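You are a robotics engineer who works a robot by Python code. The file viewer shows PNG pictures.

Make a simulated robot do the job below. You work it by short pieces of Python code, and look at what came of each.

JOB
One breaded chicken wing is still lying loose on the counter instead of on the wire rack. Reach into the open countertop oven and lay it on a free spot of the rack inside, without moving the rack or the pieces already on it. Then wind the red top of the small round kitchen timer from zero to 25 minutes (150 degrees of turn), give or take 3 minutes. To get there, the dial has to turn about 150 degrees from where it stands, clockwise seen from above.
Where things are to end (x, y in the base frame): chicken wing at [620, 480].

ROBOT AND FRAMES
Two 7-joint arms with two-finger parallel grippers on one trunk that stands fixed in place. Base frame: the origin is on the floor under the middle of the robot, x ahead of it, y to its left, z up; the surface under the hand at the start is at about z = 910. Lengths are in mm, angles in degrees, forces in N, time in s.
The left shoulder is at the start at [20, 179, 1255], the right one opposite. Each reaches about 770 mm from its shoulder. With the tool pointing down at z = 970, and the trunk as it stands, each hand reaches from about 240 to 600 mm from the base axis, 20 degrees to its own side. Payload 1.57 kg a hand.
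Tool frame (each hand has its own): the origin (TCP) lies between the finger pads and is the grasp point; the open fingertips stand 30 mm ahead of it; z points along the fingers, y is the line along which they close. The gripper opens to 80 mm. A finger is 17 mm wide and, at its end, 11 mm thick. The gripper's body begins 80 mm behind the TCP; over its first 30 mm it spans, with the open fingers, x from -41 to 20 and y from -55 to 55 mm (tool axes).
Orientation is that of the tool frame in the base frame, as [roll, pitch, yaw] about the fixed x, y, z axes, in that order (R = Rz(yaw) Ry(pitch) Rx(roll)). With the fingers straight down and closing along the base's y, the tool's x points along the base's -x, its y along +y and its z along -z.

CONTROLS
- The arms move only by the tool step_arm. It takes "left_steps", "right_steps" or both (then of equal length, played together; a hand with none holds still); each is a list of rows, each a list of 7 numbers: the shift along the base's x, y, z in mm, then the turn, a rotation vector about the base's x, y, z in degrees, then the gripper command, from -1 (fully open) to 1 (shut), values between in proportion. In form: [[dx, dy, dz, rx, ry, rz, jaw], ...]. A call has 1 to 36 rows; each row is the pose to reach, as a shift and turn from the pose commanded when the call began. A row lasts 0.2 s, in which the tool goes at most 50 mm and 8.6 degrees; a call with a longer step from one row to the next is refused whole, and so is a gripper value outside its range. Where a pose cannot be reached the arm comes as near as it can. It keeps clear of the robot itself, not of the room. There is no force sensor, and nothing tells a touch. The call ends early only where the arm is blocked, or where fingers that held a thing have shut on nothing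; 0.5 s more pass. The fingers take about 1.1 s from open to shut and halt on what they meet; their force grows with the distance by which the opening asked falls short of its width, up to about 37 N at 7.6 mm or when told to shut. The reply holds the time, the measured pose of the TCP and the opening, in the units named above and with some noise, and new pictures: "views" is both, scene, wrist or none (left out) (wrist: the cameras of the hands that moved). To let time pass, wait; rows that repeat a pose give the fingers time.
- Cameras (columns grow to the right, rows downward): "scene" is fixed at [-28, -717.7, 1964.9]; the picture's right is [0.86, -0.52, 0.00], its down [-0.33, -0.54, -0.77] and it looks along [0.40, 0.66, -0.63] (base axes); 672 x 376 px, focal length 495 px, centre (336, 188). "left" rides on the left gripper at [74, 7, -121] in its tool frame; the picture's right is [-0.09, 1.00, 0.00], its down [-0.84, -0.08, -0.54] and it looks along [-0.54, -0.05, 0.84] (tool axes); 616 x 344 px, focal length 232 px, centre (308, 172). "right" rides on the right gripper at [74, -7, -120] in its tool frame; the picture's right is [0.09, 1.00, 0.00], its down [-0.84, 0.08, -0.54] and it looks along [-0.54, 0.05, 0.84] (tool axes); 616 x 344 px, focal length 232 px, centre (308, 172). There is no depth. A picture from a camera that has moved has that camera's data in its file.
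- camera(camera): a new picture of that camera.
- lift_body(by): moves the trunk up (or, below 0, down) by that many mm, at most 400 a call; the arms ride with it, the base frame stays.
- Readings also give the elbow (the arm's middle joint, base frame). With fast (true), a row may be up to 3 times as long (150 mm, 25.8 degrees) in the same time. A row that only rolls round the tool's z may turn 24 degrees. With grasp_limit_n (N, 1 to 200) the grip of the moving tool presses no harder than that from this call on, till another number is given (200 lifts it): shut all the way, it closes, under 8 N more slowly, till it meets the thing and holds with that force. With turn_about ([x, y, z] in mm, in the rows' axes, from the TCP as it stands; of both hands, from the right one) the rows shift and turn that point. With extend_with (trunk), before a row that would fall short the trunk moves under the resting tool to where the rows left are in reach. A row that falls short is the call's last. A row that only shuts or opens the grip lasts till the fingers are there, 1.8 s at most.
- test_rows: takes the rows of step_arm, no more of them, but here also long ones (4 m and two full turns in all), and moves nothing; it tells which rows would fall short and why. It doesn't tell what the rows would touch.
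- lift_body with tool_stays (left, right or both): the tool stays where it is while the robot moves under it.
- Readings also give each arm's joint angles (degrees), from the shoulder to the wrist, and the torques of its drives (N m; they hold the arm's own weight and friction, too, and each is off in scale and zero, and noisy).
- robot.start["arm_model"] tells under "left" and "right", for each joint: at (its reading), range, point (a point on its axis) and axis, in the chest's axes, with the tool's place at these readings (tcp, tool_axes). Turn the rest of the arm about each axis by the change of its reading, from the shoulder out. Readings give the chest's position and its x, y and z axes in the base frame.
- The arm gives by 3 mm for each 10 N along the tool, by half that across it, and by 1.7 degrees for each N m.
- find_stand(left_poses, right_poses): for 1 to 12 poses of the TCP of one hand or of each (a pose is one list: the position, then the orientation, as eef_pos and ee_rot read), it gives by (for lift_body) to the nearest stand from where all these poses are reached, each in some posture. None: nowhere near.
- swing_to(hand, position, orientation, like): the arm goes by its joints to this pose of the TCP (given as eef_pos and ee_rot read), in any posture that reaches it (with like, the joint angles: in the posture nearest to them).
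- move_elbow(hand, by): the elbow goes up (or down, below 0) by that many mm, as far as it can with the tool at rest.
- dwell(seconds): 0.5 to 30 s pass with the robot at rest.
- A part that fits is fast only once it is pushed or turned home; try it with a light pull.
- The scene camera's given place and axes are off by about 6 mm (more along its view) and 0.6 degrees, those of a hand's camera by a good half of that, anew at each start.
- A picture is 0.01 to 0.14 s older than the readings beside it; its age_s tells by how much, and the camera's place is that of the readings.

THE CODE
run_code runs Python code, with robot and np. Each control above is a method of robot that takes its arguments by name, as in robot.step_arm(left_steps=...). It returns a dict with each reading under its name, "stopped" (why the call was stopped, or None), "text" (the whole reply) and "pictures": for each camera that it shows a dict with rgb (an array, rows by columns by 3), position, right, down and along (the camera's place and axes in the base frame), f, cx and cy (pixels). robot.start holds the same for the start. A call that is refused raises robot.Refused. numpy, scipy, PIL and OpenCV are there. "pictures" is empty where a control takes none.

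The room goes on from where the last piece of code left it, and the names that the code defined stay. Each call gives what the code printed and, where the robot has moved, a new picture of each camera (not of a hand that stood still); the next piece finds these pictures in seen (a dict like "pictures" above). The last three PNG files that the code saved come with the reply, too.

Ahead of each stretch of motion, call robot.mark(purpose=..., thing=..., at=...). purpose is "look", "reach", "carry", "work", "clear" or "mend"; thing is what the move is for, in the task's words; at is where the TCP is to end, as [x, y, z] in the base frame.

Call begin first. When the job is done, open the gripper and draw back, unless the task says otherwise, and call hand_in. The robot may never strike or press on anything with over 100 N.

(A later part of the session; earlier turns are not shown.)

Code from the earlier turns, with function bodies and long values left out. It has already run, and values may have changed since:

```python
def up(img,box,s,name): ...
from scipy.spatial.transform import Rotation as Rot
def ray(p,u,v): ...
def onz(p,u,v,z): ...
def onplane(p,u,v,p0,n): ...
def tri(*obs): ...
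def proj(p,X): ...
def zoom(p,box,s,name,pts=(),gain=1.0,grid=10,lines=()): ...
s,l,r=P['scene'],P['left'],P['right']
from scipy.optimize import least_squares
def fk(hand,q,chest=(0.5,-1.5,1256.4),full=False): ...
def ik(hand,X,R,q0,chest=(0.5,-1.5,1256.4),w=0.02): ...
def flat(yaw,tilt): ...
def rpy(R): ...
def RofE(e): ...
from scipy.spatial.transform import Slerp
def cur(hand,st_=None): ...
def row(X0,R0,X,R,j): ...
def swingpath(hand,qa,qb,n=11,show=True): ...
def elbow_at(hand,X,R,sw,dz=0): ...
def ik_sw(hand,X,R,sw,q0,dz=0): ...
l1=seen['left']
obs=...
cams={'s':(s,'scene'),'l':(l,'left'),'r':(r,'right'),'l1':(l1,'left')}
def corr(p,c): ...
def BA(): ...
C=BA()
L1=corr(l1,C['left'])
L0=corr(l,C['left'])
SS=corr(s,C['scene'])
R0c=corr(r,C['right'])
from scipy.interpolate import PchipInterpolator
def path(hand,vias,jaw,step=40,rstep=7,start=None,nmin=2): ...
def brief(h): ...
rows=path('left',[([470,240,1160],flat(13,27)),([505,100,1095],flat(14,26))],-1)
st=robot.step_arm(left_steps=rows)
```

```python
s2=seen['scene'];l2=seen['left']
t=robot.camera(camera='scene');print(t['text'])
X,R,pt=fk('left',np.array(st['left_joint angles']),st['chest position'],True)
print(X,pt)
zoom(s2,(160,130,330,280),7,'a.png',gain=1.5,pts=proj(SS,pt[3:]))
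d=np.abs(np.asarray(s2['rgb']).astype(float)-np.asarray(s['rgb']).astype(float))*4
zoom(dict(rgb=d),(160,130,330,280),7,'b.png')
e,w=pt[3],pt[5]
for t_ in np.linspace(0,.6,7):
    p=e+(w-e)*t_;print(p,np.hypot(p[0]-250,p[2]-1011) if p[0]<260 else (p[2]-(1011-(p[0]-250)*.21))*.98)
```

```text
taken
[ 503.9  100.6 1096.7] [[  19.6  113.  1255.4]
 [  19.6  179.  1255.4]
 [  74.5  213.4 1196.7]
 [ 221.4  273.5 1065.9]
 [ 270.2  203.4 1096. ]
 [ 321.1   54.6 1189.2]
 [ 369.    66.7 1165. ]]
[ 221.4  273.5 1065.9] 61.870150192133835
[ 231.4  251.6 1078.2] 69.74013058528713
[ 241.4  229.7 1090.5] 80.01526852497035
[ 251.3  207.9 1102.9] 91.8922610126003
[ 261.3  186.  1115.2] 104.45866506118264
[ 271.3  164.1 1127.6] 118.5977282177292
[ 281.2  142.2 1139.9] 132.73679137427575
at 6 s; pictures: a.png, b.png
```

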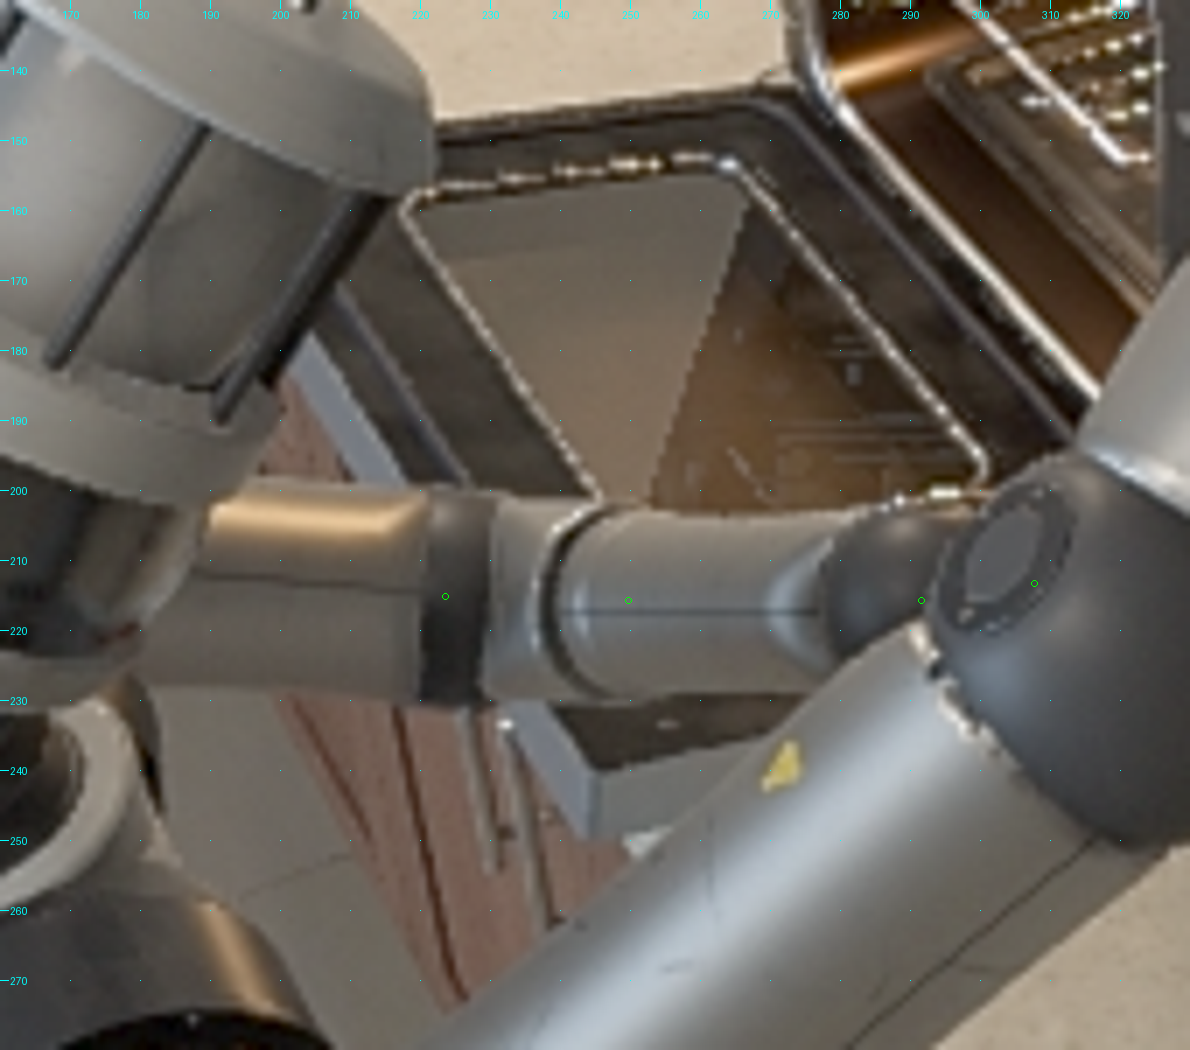

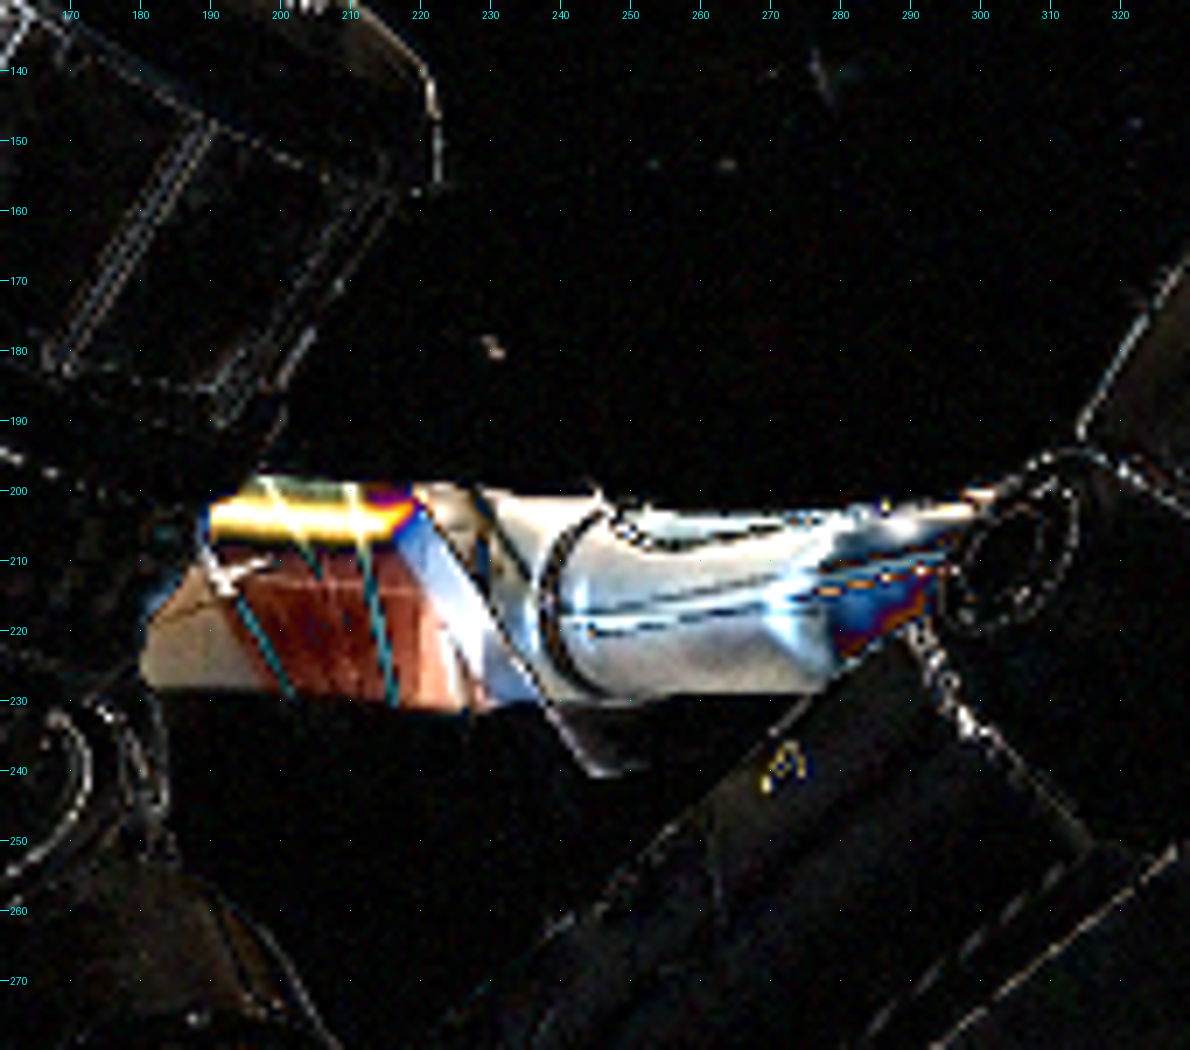

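```python
print({k:v for k,v in t.items() if k not in('pictures','text')})
st=robot.move_elbow(hand='left',by=170);brief('left')
```

```text
{'stopped': None, 'taken': ''}
None {'eef_pos': [503.3, 100.5, 1098.1], 'ee_rot': [179.6, -64.2, 14.5], 'width': 80.0, 'joint angles': [85.0, 33.9, -98.5, 119.4, 17.9, -95.9, -78.2], 'joint torques': [11.99, -0.54, 6.54, 0.71, -0.66, -0.03, 0.05], 'elbow': [274.2, 317.9, 1229.7]} [-0.8, -0.3, 1255.3]
at 8 s; pictures: scene
```

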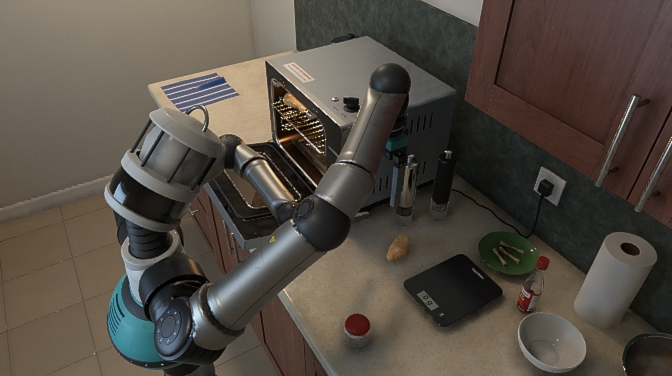

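```python
d=np.abs(np.asarray(seen['scene']['rgb']).astype(float)-np.asarray(s['rgb']).astype(float))*4
zoom(dict(rgb=d),(160,130,330,280),5,'b.png')
rows=path('left',[([572,21,975],flat(15,25))],-1)
st=robot.step_arm(left_steps=rows,views='both');brief('left')
l3=st['pictures']['left'];L3=corr(l3,C['left'])
zoom(L3,(220,70,420,250),6,'a.png',gain=1.3,pts=proj(L3,[[628.5,29.3,935]]))
```

```text
None {'eef_pos': [574.0, 20.2, 973.0], 'ee_rot': [-179.9, -64.7, 14.8], 'width': 80.0, 'joint angles': [71.5, 10.7, -103.0, 79.6, 8.0, -81.0, -73.4], 'joint torques': [14.32, -0.43, 5.48, 1.39, -0.88, -0.04, 0.03], 'elbow': [294.2, 203.2, 1157.4]} [-0.8, -0.1, 1255.3]
at 10 s; pictures: scene, left, b.png, a.png
```

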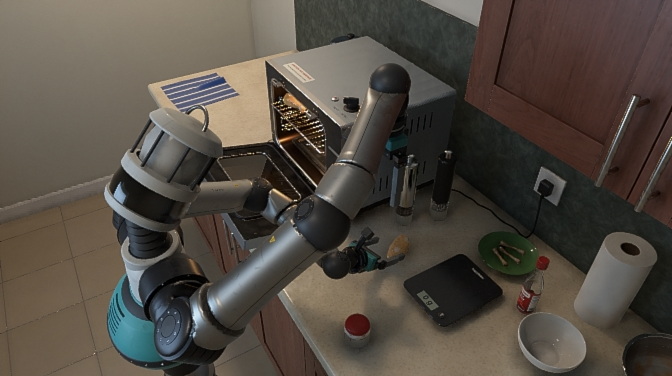

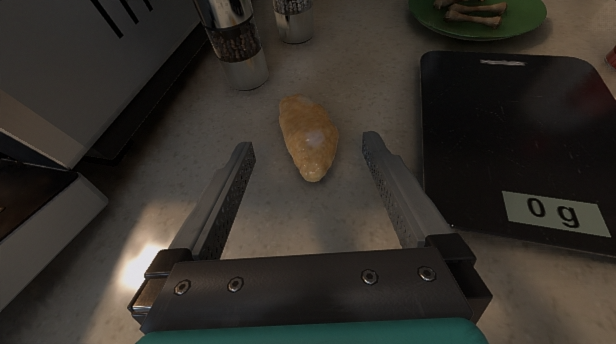

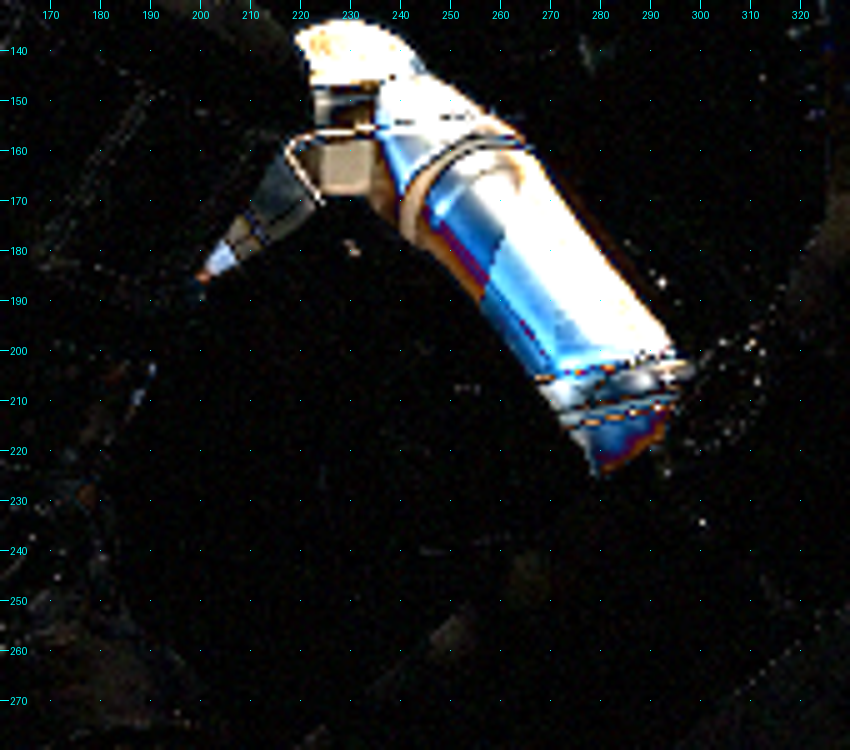

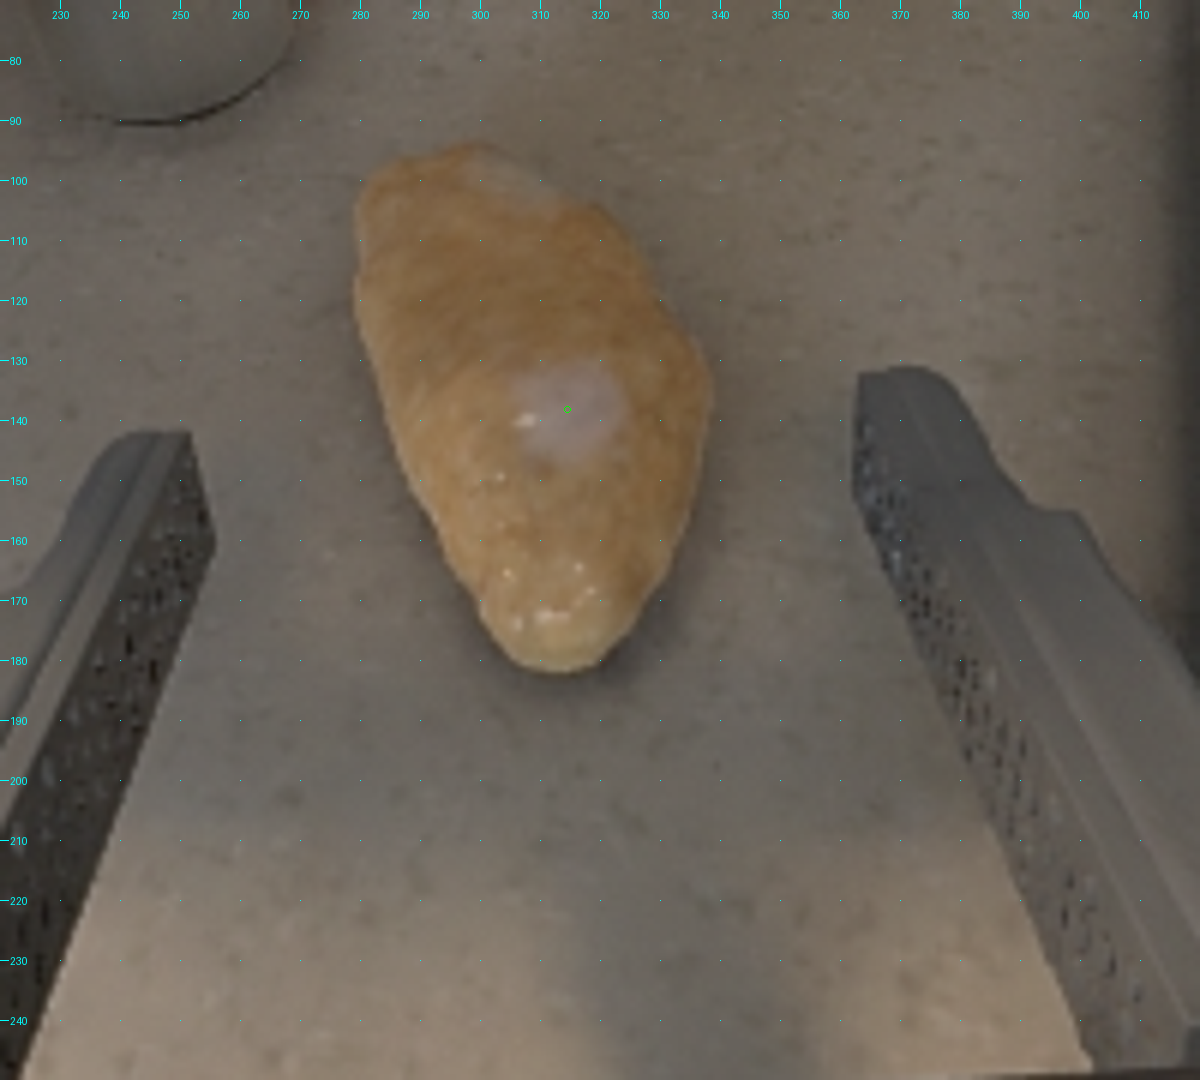

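```python
import cv2
sil=[(L3,[(313,182.5),(305,180),(299,170),(286,146),(279,122),(279,104),(284,97),(299,93.5),(312,101),(322,105),(331,122),(338.5,132),(337,150),(331,166),(321,180)]),
(L1,[(501,147),(508,142.5),(515,140.5),(521,142.5),(537,148),(549,159),(554,167),(556.3,180),(556,187),(551,190.5),(543,191.7),(539,190),(529,180.5),(520,174),(509,162)]),
(SS,[(386.5,256),(389,247),(395,239),(402,234),(408,237.5),(409.3,245),(407,253.5),(400,258.7),(390,261.3),(387.5,260)]),
(R0c,[(357,130.3),(361,132),(367,143),(370,155),(368,166),(362,166.5),(355,161),(349,152),(347,146),(349,139),(353,131.7)])]
g=np.stack(np.meshgrid(np.arange(580,710,1.),np.arange(-10,95,1.),np.arange(910,955,1.),indexing='ij'),-1)
ok=np.ones(g.shape[:3],bool)
for p,poly in sil:
    m=np.zeros((400*4,700*4),np.uint8);cv2.fillPoly(m,[np.int32(np.array(poly)*4)],1)
    uv=np.int32(proj(p,g)*4).clip(0,[2799,1599]);ok&=m[uv[...,1],uv[...,0]]>0
V=g[ok];c=V.mean(0);w,v=np.linalg.eigh(np.cov(V.T));print(c,V.min(0),V.max(0),v[:,2].round(2).tolist(),np.degrees(np.arctan(v[1,2]/v[0,2])))
for yw in (15,22):
    a=np.radians(yw);u=(V-c)@[np.cos(a),np.sin(a),0];w_=(V-c)@[-np.sin(a),np.cos(a),0];print('yaw',yw)
    for k in range(-45,55,8):
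        m=abs(u-k)<1
        if m.any(): print(k,round(w_[m].min(),1),round(w_[m].max(),1),'z at sides',V[m][w_[m]<w_[m].min()+1.2][:,2].mean().round(),V[m][w_[m]>w_[m].max()-1.2][:,2].mean().round(),'top',V[m][:,2].max())
# counter height by plane sweep
L2=corr(l2,C['left'])
def samp(p,G):
    uv=(proj(p,G)-.5).astype(np.float32);a=np.asarray(p['rgb']).astype(np.float32).mean(2)
    o=cv2.remap(a,uv[...,0],uv[...,1],cv2.INTER_LINEAR);return cv2.GaussianBlur(o,(0,0),1.2)-cv2.GaussianBlur(o,(0,0),5)
for box in [(560,620,75,130),(640,690,85,150)]:
  res=[]
  for z in range(898,924,2):
    G=np.stack(np.meshgrid(np.arange(box[0],box[1],1.),np.arange(box[2],box[3],1.),[z],indexing='ij'),-1)[:,:,0]
    res.append((z,round(float(np.corrcoef(samp(L2,G).ravel(),samp(L3,G).ravel())[0,1]),2)))
  print(res)
for box in [(640,760,-55,-10)]:
 for A in (L1,L2):
  res=[]
  for z in range(898,924,2):
    G=np.stack(np.meshgrid(np.arange(box[0],box[1],1.),np.arange(box[2],box[3],1.),[z],indexing='ij'),-1)[:,:,0]
    res.append((z,round(float(np.corrcoef(samp(A,G).ravel(),samp(L3,G).ravel())[0,1]),2)))
  print(res)
print('scale',[onz(L3,u,v,924) for u,v in [(424,215),(420,60),(440,225)]])
zoom(seen['scene'],(310,215,430,300),10,'a.png',gain=1.5)
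```

```text
[645.8  43.1 925.9] [594.  10. 910.] [699.  81. 954.] [-0.9, -0.44, 0.06] 26.116098269858036
yaw 15
-45 -17.1 5.7 z at sides 921.0 922.0 top 945.0
-37 -22.3 9.7 z at sides 921.0 924.0 top 951.0
-29 -25.6 13.7 z at sides 921.0 926.0 top 954.0
-21 -28.7 17.0 z at sides 922.0 925.0 top 954.0
-13 -29.8 19.7 z at sides 921.0 921.0 top 954.0
-5 -28.7 21.1 z at sides 920.0 919.0 top 954.0
3 -27.6 23.1 z at sides 917.0 919.0 top 954.0
11 -24.8 24.9 z at sides 914.0 918.0 top 954.0
19 -21.5 26.7 z at sides 913.0 918.0 top 951.0
27 -17.6 27.1 z at sides 913.0 917.0 top 945.0
35 -13.6 27.6 z at sides 914.0 918.0 top 939.0
43 -7.4 26.8 z at sides 911.0 918.0 top 931.0
51 0.7 21.6 z at sides 912.0 911.0 top 922.0
yaw 22
-45 -13.2 10.6 z at sides 921.0 921.0 top 945.0
-37 -18.8 13.5 z at sides 921.0 923.0 top 950.0
-29 -23.1 16.8 z at sides 921.0 925.0 top 954.0
-21 -27.4 19.2 z at sides 922.0 927.0 top 954.0
-13 -28.2 20.3 z at sides 920.0 922.0 top 954.0
-5 -27.4 21.4 z at sides 919.0 920.0 top 954.0
3 -26.9 22.1 z at sides 916.0 919.0 top 954.0
11 -25.3 23.2 z at sides 912.0 919.0 top 954.0
19 -22.5 23.7 z at sides 914.0 918.0 top 952.0
27 -20.5 24.4 z at sides 912.0 917.0 top 946.0
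35 -17.2 23.7 z at sides 913.0 918.0 top 939.0
43 -12.0 22.5 z at sides 910.0 917.0 top 932.0
51 -5.5 19.5 z at sides 911.0 916.0 top 924.0
[(898, 0.05), (900, 0.05), (902, 0.04), (904, 0.03), (906, 0.02), (908, -0.0), (910, -0.02), (912, -0.03), (914, -0.01), (916, 0.01), (918, 0.02), (920, 0.02), (922, 0.0)]
[(898, 0.12), (900, 0.37), (902, 0.6), (904, 0.62), (906, 0.47), (908, 0.28), (910, 0.16), (912, 0.09), (914, 0.08), (916, 0.11), (918, 0.19), (920, 0.27), (922, 0.29)]
[(898, 0.14), (900, 0.09), (902, 0.17), (904, 0.26), (906, 0.28), (908, 0.19), (910, 0.09), (912, 0.09), (914, 0.12), (916, 0.17), (918, 0.21), (920, 0.28), (922, 0.32)]
[(898, 0.22), (900, 0.21), (902, 0.18), (904, 0.16), (906, 0.16), (908, 0.16), (910, 0.17), (912, 0.17), (914, 0.16), (916, 0.17), (918, 0.19), (920, 0.23), (922, 0.26)]
scale [array([577.9, -63.5, 924. ]), array([770.1, -64.8, 924. ]), array([572.2, -74.2, 924. ])]
at 10 s; pictures: a.png
```

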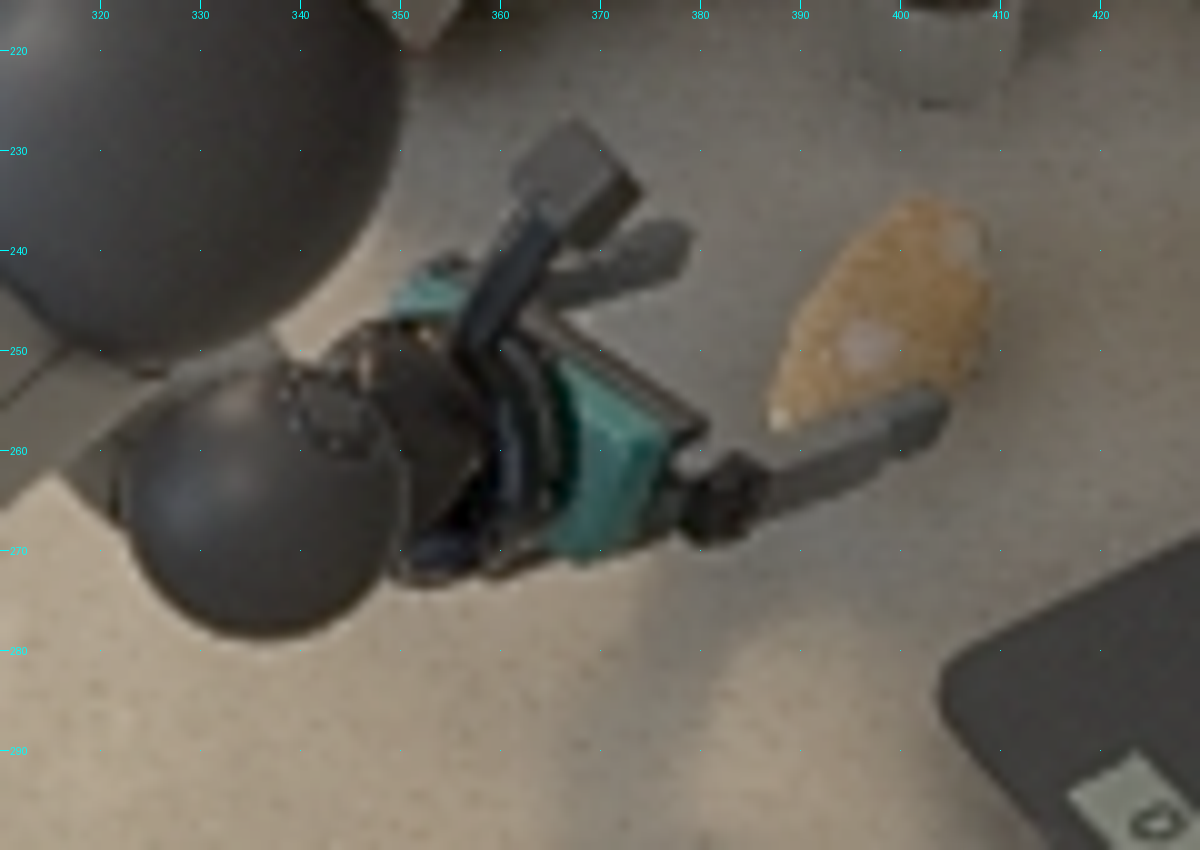

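```python
def sweep(A,B,box,zs=range(898,916,1)):
    res=[]
    for z in zs:
        G=np.stack(np.meshgrid(np.arange(box[0],box[1],1.),np.arange(box[2],box[3],1.),[z],indexing='ij'),-1)[:,:,0]
        res.append(float(np.corrcoef(samp(A,G).ravel(),samp(B,G).ravel())[0,1]))
    i=int(np.argmax(res));return list(zs)[i],round(res[i],2)
for box in [(640,690,90,170),(590,640,80,130),(700,790,-40,40),(720,800,0,70),(800,900,-10,60),(640,700,-50,-10)]:
    print(box,[sweep(A,L3,box) for A in (L2,L1,L0,R0c)])
for box in [(420,520,-80,100),(330,440,-50,120),(450,550,-260,-120)]:
    print(box,sweep(L0,L1,box),sweep(L0,R0c,box),sweep(SS,R0c,box),sweep(SS,L0,box))
rows=path('left',[([612,26,940],flat(21,22.5)),([629.5,33,929],flat(22,22))],-1,step=25)
print(len(rows),robot.test_rows(left_steps=rows)['text'])
```

```text
(640, 690, 90, 170) [(903, 0.62), (898, 0.05), (905, 0.42), (905, 0.19)]
(590, 640, 80, 130) [(906, 0.04), (906, 0.09), (906, 0.16), (915, -0.05)]
(700, 790, -40, 40) [(902, 0.72), (905, 0.22), (898, 0.06), (906, 0.6)]
(720, 800, 0, 70) [(902, 0.84), (904, 0.08), (898, 0.07), (906, 0.63)]
(800, 900, -10, 60) [(903, 0.86), (903, 0.07), (904, 0.21), (906, 0.62)]
(640, 700, -50, -10) [(915, 0.12), (898, 0.13), (901, 0.1), (907, 0.06)]
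(420, 520, -80, 100) (907, 0.14) (907, 0.91) (904, 0.77) (905, 0.76)
(330, 440, -50, 120) (902, 0.06) (907, 0.85) (903, 0.4) (905, 0.34)
numpy/lib/_function_base_impl.py:3065: RuntimeWarning: invalid value encountered in divide
  c /= stddev[:, None]
numpy/lib/_function_base_impl.py:3066: RuntimeWarning: invalid value encountered in divide
  c /= stddev[None, :]
(450, 550, -260, -120) (898, nan) (906, 0.82) (904, 0.84) (905, 0.72)
5 every row is in reach
at 10 s; pictures: scene
```

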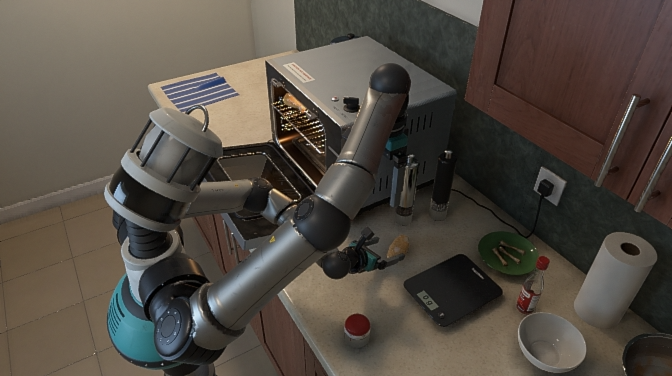

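```python
robot.mark(purpose='reach',thing='chicken wing',at=[629.5,33,929])
rows=path('left',[([612,26,940],flat(21,22.5)),([629.5,33,929],flat(22,22))],-1,step=25)
rows.append(rows[-1][:6]+[1.0])
st=robot.step_arm(left_steps=rows,grasp_limit_n=16,views='both');brief('left')
stG=st
l4=st['pictures']['left'];L4=corr(l4,C['left'])
zoom(L4,(200,50,420,270),5,'a.png',gain=1.3,pts=proj(L4,[[628.5,29.3,935]]))
zoom(st['pictures']['scene'],(320,215,440,310),10,'b.png',gain=1.5)
```

```text
None {'eef_pos': [628.8, 33.8, 929.6], 'ee_rot': [-180.0, -68.5, 21.9], 'width': 50.6, 'joint angles': [64.9, -3.6, -103.5, 43.4, 3.9, -67.2, -70.0], 'joint torques': [12.63, -1.02, 3.09, 0.38, -0.35, -0.04, 0.14], 'elbow': [277.0, 132.3, 1126.9]} [-1.2, -0.3, 1255.3]
at 13 s; pictures: scene, left, a.png, b.png
```

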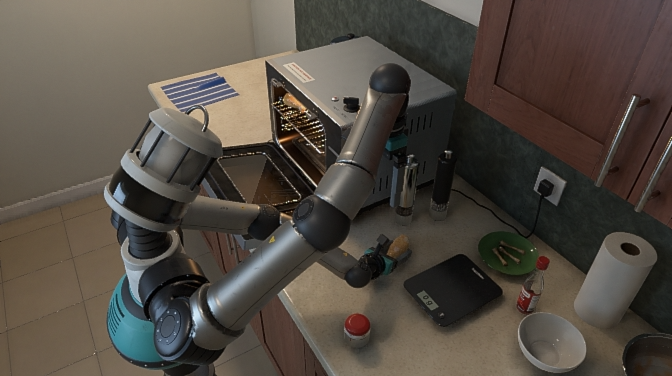

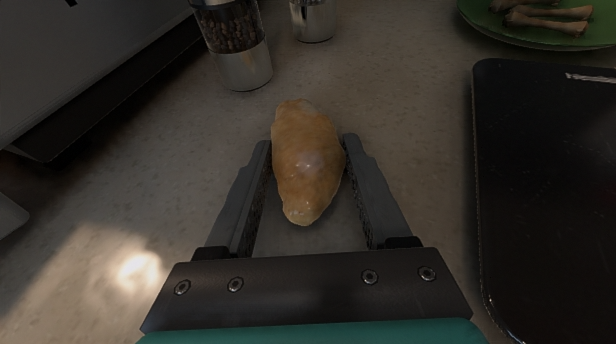

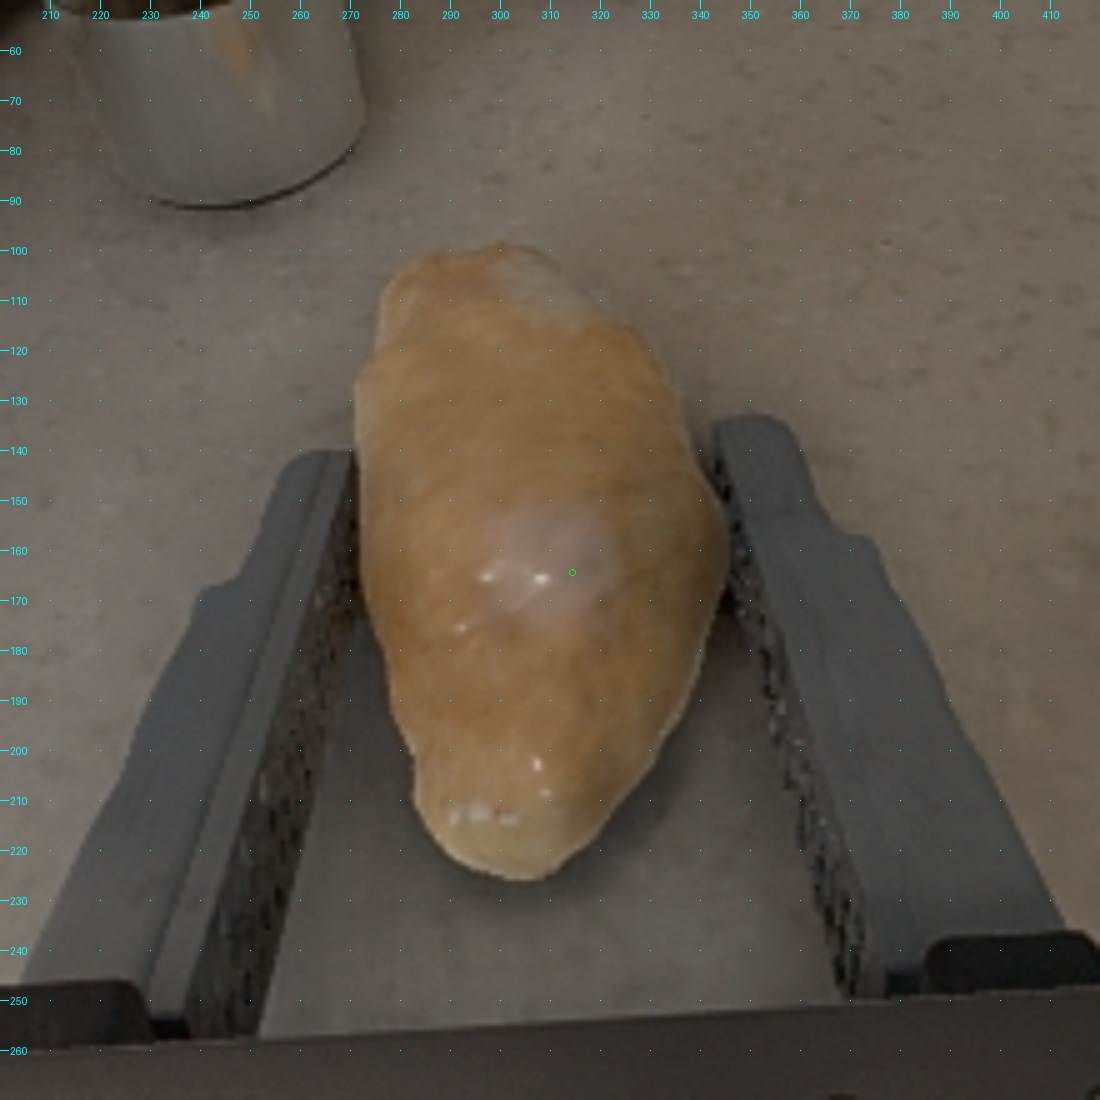

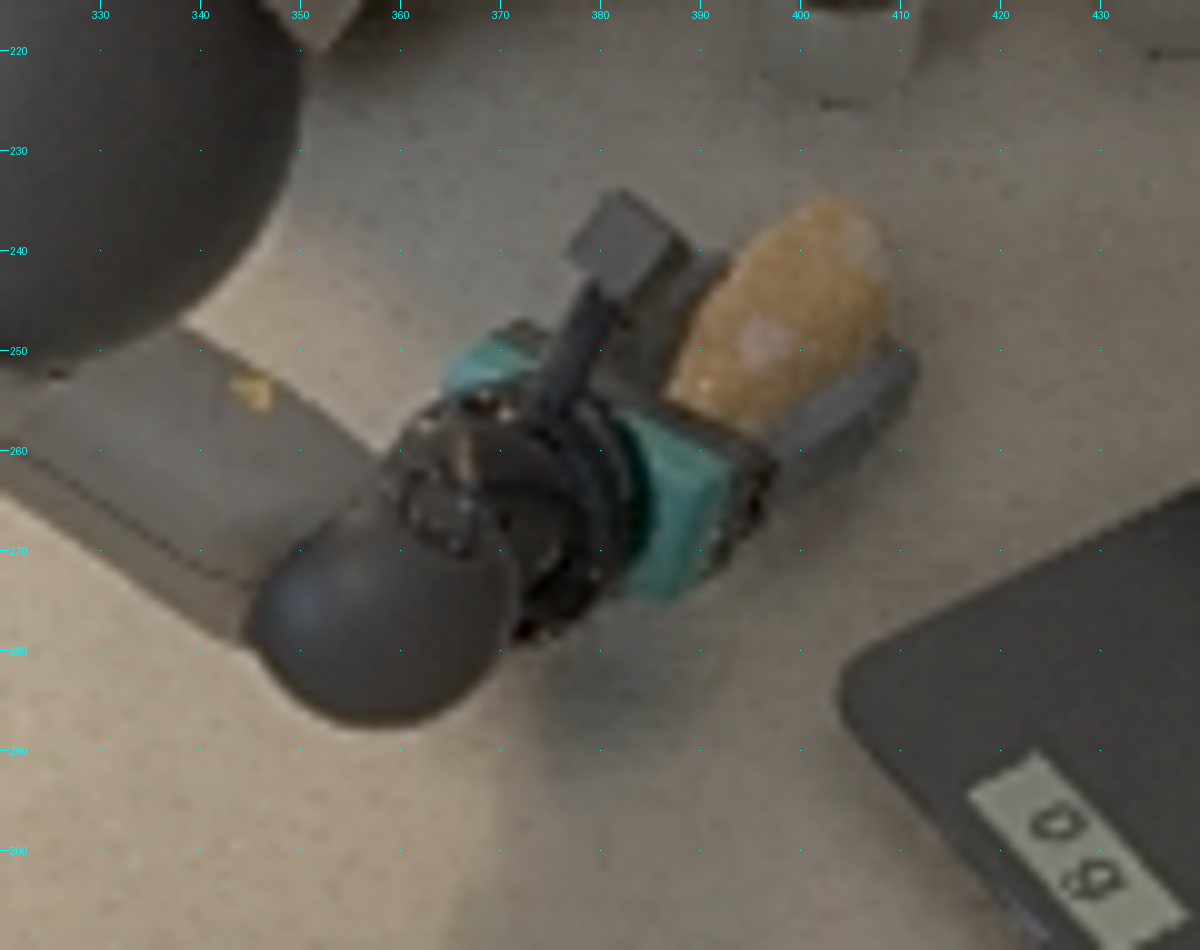

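```python
vias=[([618,32,985],flat(21,22)),([530,65,1095],flat(16,22)),([470,160,1160],flat(12,22)),([465,320,1176],flat(10,22)),([478,455,1172],flat(10,22))]
rows=path('left',vias+[([605,477.5,1165],flat(10,22)),([605,477.5,1152],flat(10,22))],1,step=38)
tr=robot.test_rows(left_steps=rows)['text'];print(len(rows),tr)
rows=path('left',vias,1,step=36)
A=np.array(rows)[:,:3];print(np.linalg.norm(np.diff(A,axis=0),axis=1).max());print(A+st['left_eef_pos'])
assert 'every row' in tr
robot.mark(purpose='carry',thing='chicken wing',at=[605,477.5,1152])
st=robot.step_arm(left_steps=rows,views='both');brief('left')
l5=st['pictures']['left'];L5=corr(l5,C['left'])
zoom(L5,(120,0,500,260),4,'a.png',pts=proj(L5,[[620,480,1128]]+[[543.5,316.5+25.05*k,1128.5] for k in range(14)]))
zoom(st['pictures']['scene'],(190,50,350,190),7,'b.png',gain=1.4)
```

```text
22 every row is in reach
39.31375689754489
[[ 626.7   32.6  948. ]
 [ 618.8   32.   982.4]
 [ 604.3   34.3 1012.9]
 [ 581.4   41.1 1041.8]
 [ 555.8   51.3 1068.3]
 [ 532.7   63.2 1091.9]
 [ 512.5   80.  1113.9]
 [ 491.7  105.7 1135.3]
 [ 475.7  136.  1152.2]
 [ 469.5  166.6 1161.3]
 [ 467.7  199.6 1166.8]
 [ 466.3  235.4 1171.3]
 [ 465.4  272.6 1174.4]
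 [ 465.   309.5 1175.9]
 [ 465.6  345.  1176. ]
 [ 468.2  380.5 1175.6]
 [ 472.3  416.  1174.6]
 [ 476.1  442.6 1173. ]
 [ 478.   455.  1172. ]]
None {'eef_pos': [478.7, 455.8, 1170.9], 'ee_rot': [-179.6, -67.8, 10.2], 'width': 49.4, 'joint angles': [87.6, 95.0, -88.9, 111.8, 39.9, -33.8, -124.5], 'joint torques': [6.42, 0.08, 7.7, 0.08, -0.58, 0.66, 0.01], 'elbow': [21.0, 470.9, 1254.5]} [-0.6, 1.0, 1256.2]
at 17 s; pictures: scene, left, a.png, b.png
```

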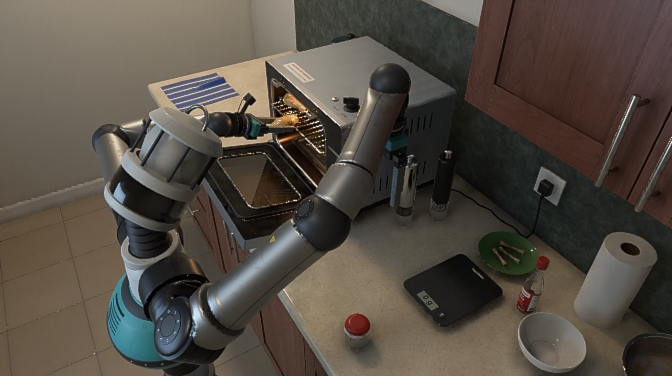

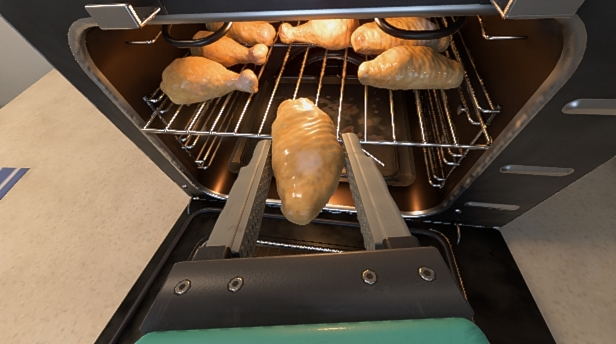

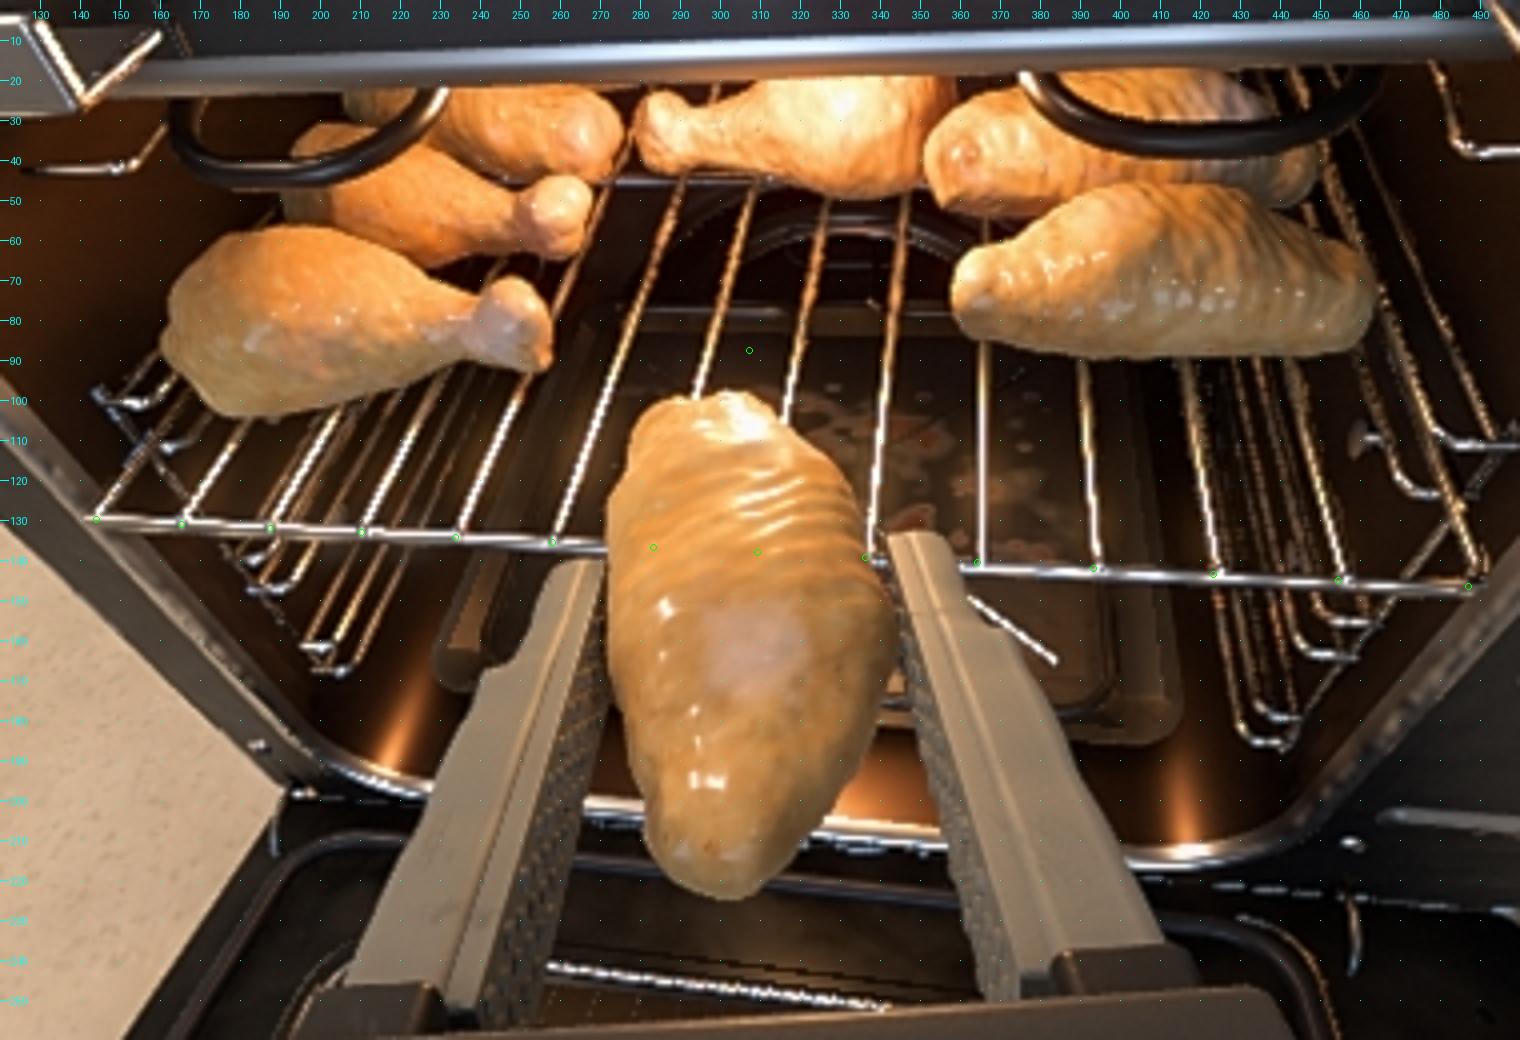

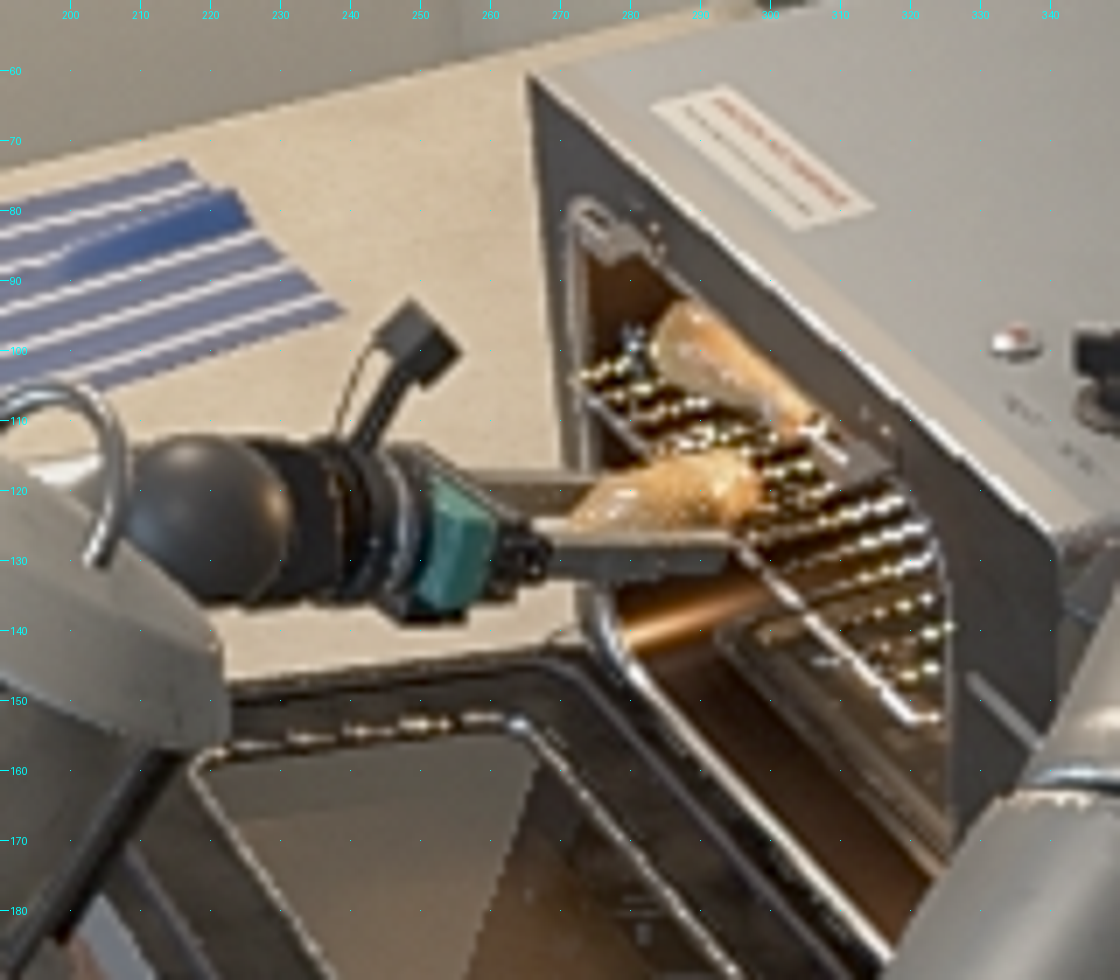

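```python
print(tri((L1,261.5,21.5),(L5,290.5,45)),tri((L1,278,21.5),(L5,308.5,45.5)),tri((L1,224.5,106),(L5,258.7,135.5),(L0,440,152)),tri((L1,360,116),(L5,424,143.5),(L0,359.3,158.5)))
print(np.array([onz(L5,u,v,1128.5) for u,v in [(258.7,135.5),(337.5,139.5),(277,84),(342.5,86),(288.5,50),(345.7,53)]]))
print('bone',tri((L1,225.5,66),(L5,256.5,90)),'right tip',tri((L1,313.5,50),(L5,357.5,73)))
XG,RG=cur('left',stG)
out=np.array([onz(L4,u,v,920) for u,v in [(304,226),(284,213),(277,180),(271,150),(271,125),(277,105),(300,98),(326,115),(337,140),(345,160),(338,188),(320,216)]])
M=cv2.moments(out[:,:2].astype(np.float32));cw=np.array([M['m10'],M['m01']])/M['m00']
a=np.radians(22);B=np.array([[np.cos(a),np.sin(a)],[-np.sin(a),np.cos(a)]])
print(B@(cw-XG[:2]),(out[:,:2]-XG[:2])@B.T)
vias=[([560,469.5,1168],flat(10,22)),([598,476,1164],flat(10,22)),([603,477,1153.5],flat(10,22))]
rows=path('left',vias,1,step=18);print(len(rows),robot.test_rows(left_steps=rows)['text'])
```

```text
(array([ 700.1,  513.8, 1136. ]), [0.8, 0.8]) (array([ 703.3,  490.6, 1133.9]), [1.3, 1.3]) (array([ 541.4,  515.7, 1131.8]), [0.4, 1.0, 0.6]) (array([ 543.1,  366.6, 1129.1]), [0.4, 0.2, 0.5])
[[ 543.6  516.4 1128.5]
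 [ 543.4  440.7 1128.5]
 [ 625.3  516.5 1128.5]
 [ 623.2  441.  1128.5]
 [ 700.2  517.5 1128.5]
 [ 691.6  441.2 1128.5]]
bone (array([ 594. ,  528.7, 1143.1]), [0.2, 0.2]) right tip (array([ 621.2,  426.3, 1146.9]), [1.2, 1.2])
[25.9  3.6] [[-33.8   4.5]
 [-24.8  16.2]
 [ -0.7  21.4]
 [ 25.9  27. ]
 [ 52.2  28.6]
 [ 76.3  24.8]
 [ 82.9   5.1]
 [ 58.2 -15.4]
 [ 30.3 -21.2]
 [ 11.4 -24.5]
 [-10.3 -17.4]
 [-28.3  -5. ]]
9 every row is in reach
at 17 s; pictures: scene
```

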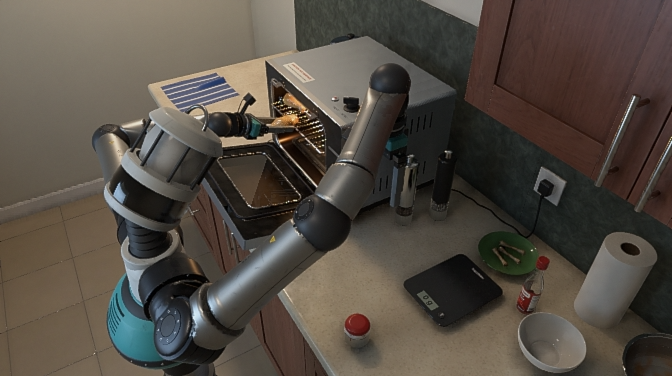

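```python
X5,R5=cur('left')
print('finger outline in tool',np.array([R5.T@(onplane(L5,u,v,X5+8.5*R5[:,0],R5[:,0])-X5) for u,v in [(342,133),(358,136),(364,155),(374,159),(392,200),(412,237)]]))
vias=[([560,469,1169],flat(8,22)),([594,474,1165],flat(7,22)),([599,474.5,1155],flat(7,22))]
rows=path('left',vias,1,step=16);tr=robot.test_rows(left_steps=rows)['text'];print(len(rows),tr)
assert 'every row' in tr
robot.mark(purpose='carry',thing='chicken wing',at=[599,474.5,1155])
st=robot.step_arm(left_steps=rows,views='both');brief('left')
l6=st['pictures']['left'];L6=corr(l6,C['left'])
zoom(L6,(120,60,500,280),4,'a.png',pts=proj(L6,[[620,480,1128]]+[[543.5,316.5+25.05*k,1128.5] for k in range(14)]))
zoom(st['pictures']['scene'],(210,50,370,190),7,'b.png',gain=1.4)
```

```text
finger outline in tool [[  8.5  25.8  30.1]
 [  8.5  35.7  22.9]
 [  8.5  34.3  -3.6]
 [  8.5  38.7  -9. ]
 [  8.5  37.8 -44.7]
 [  8.5  38.5 -65.3]]
10 every row is in reach
None {'eef_pos': [598.5, 473.8, 1153.3], 'ee_rot': [179.8, -67.9, 6.5], 'width': 49.4, 'joint angles': [92.4, 72.2, -97.7, 77.5, 59.4, -20.3, -144.7], 'joint torques': [11.3, -0.79, 7.68, -0.36, -0.16, 0.99, -0.05], 'elbow': [139.0, 446.2, 1257.6]} [0.9, -1.1, 1256.1]
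at 20 s; pictures: scene, left, a.png, b.png
```

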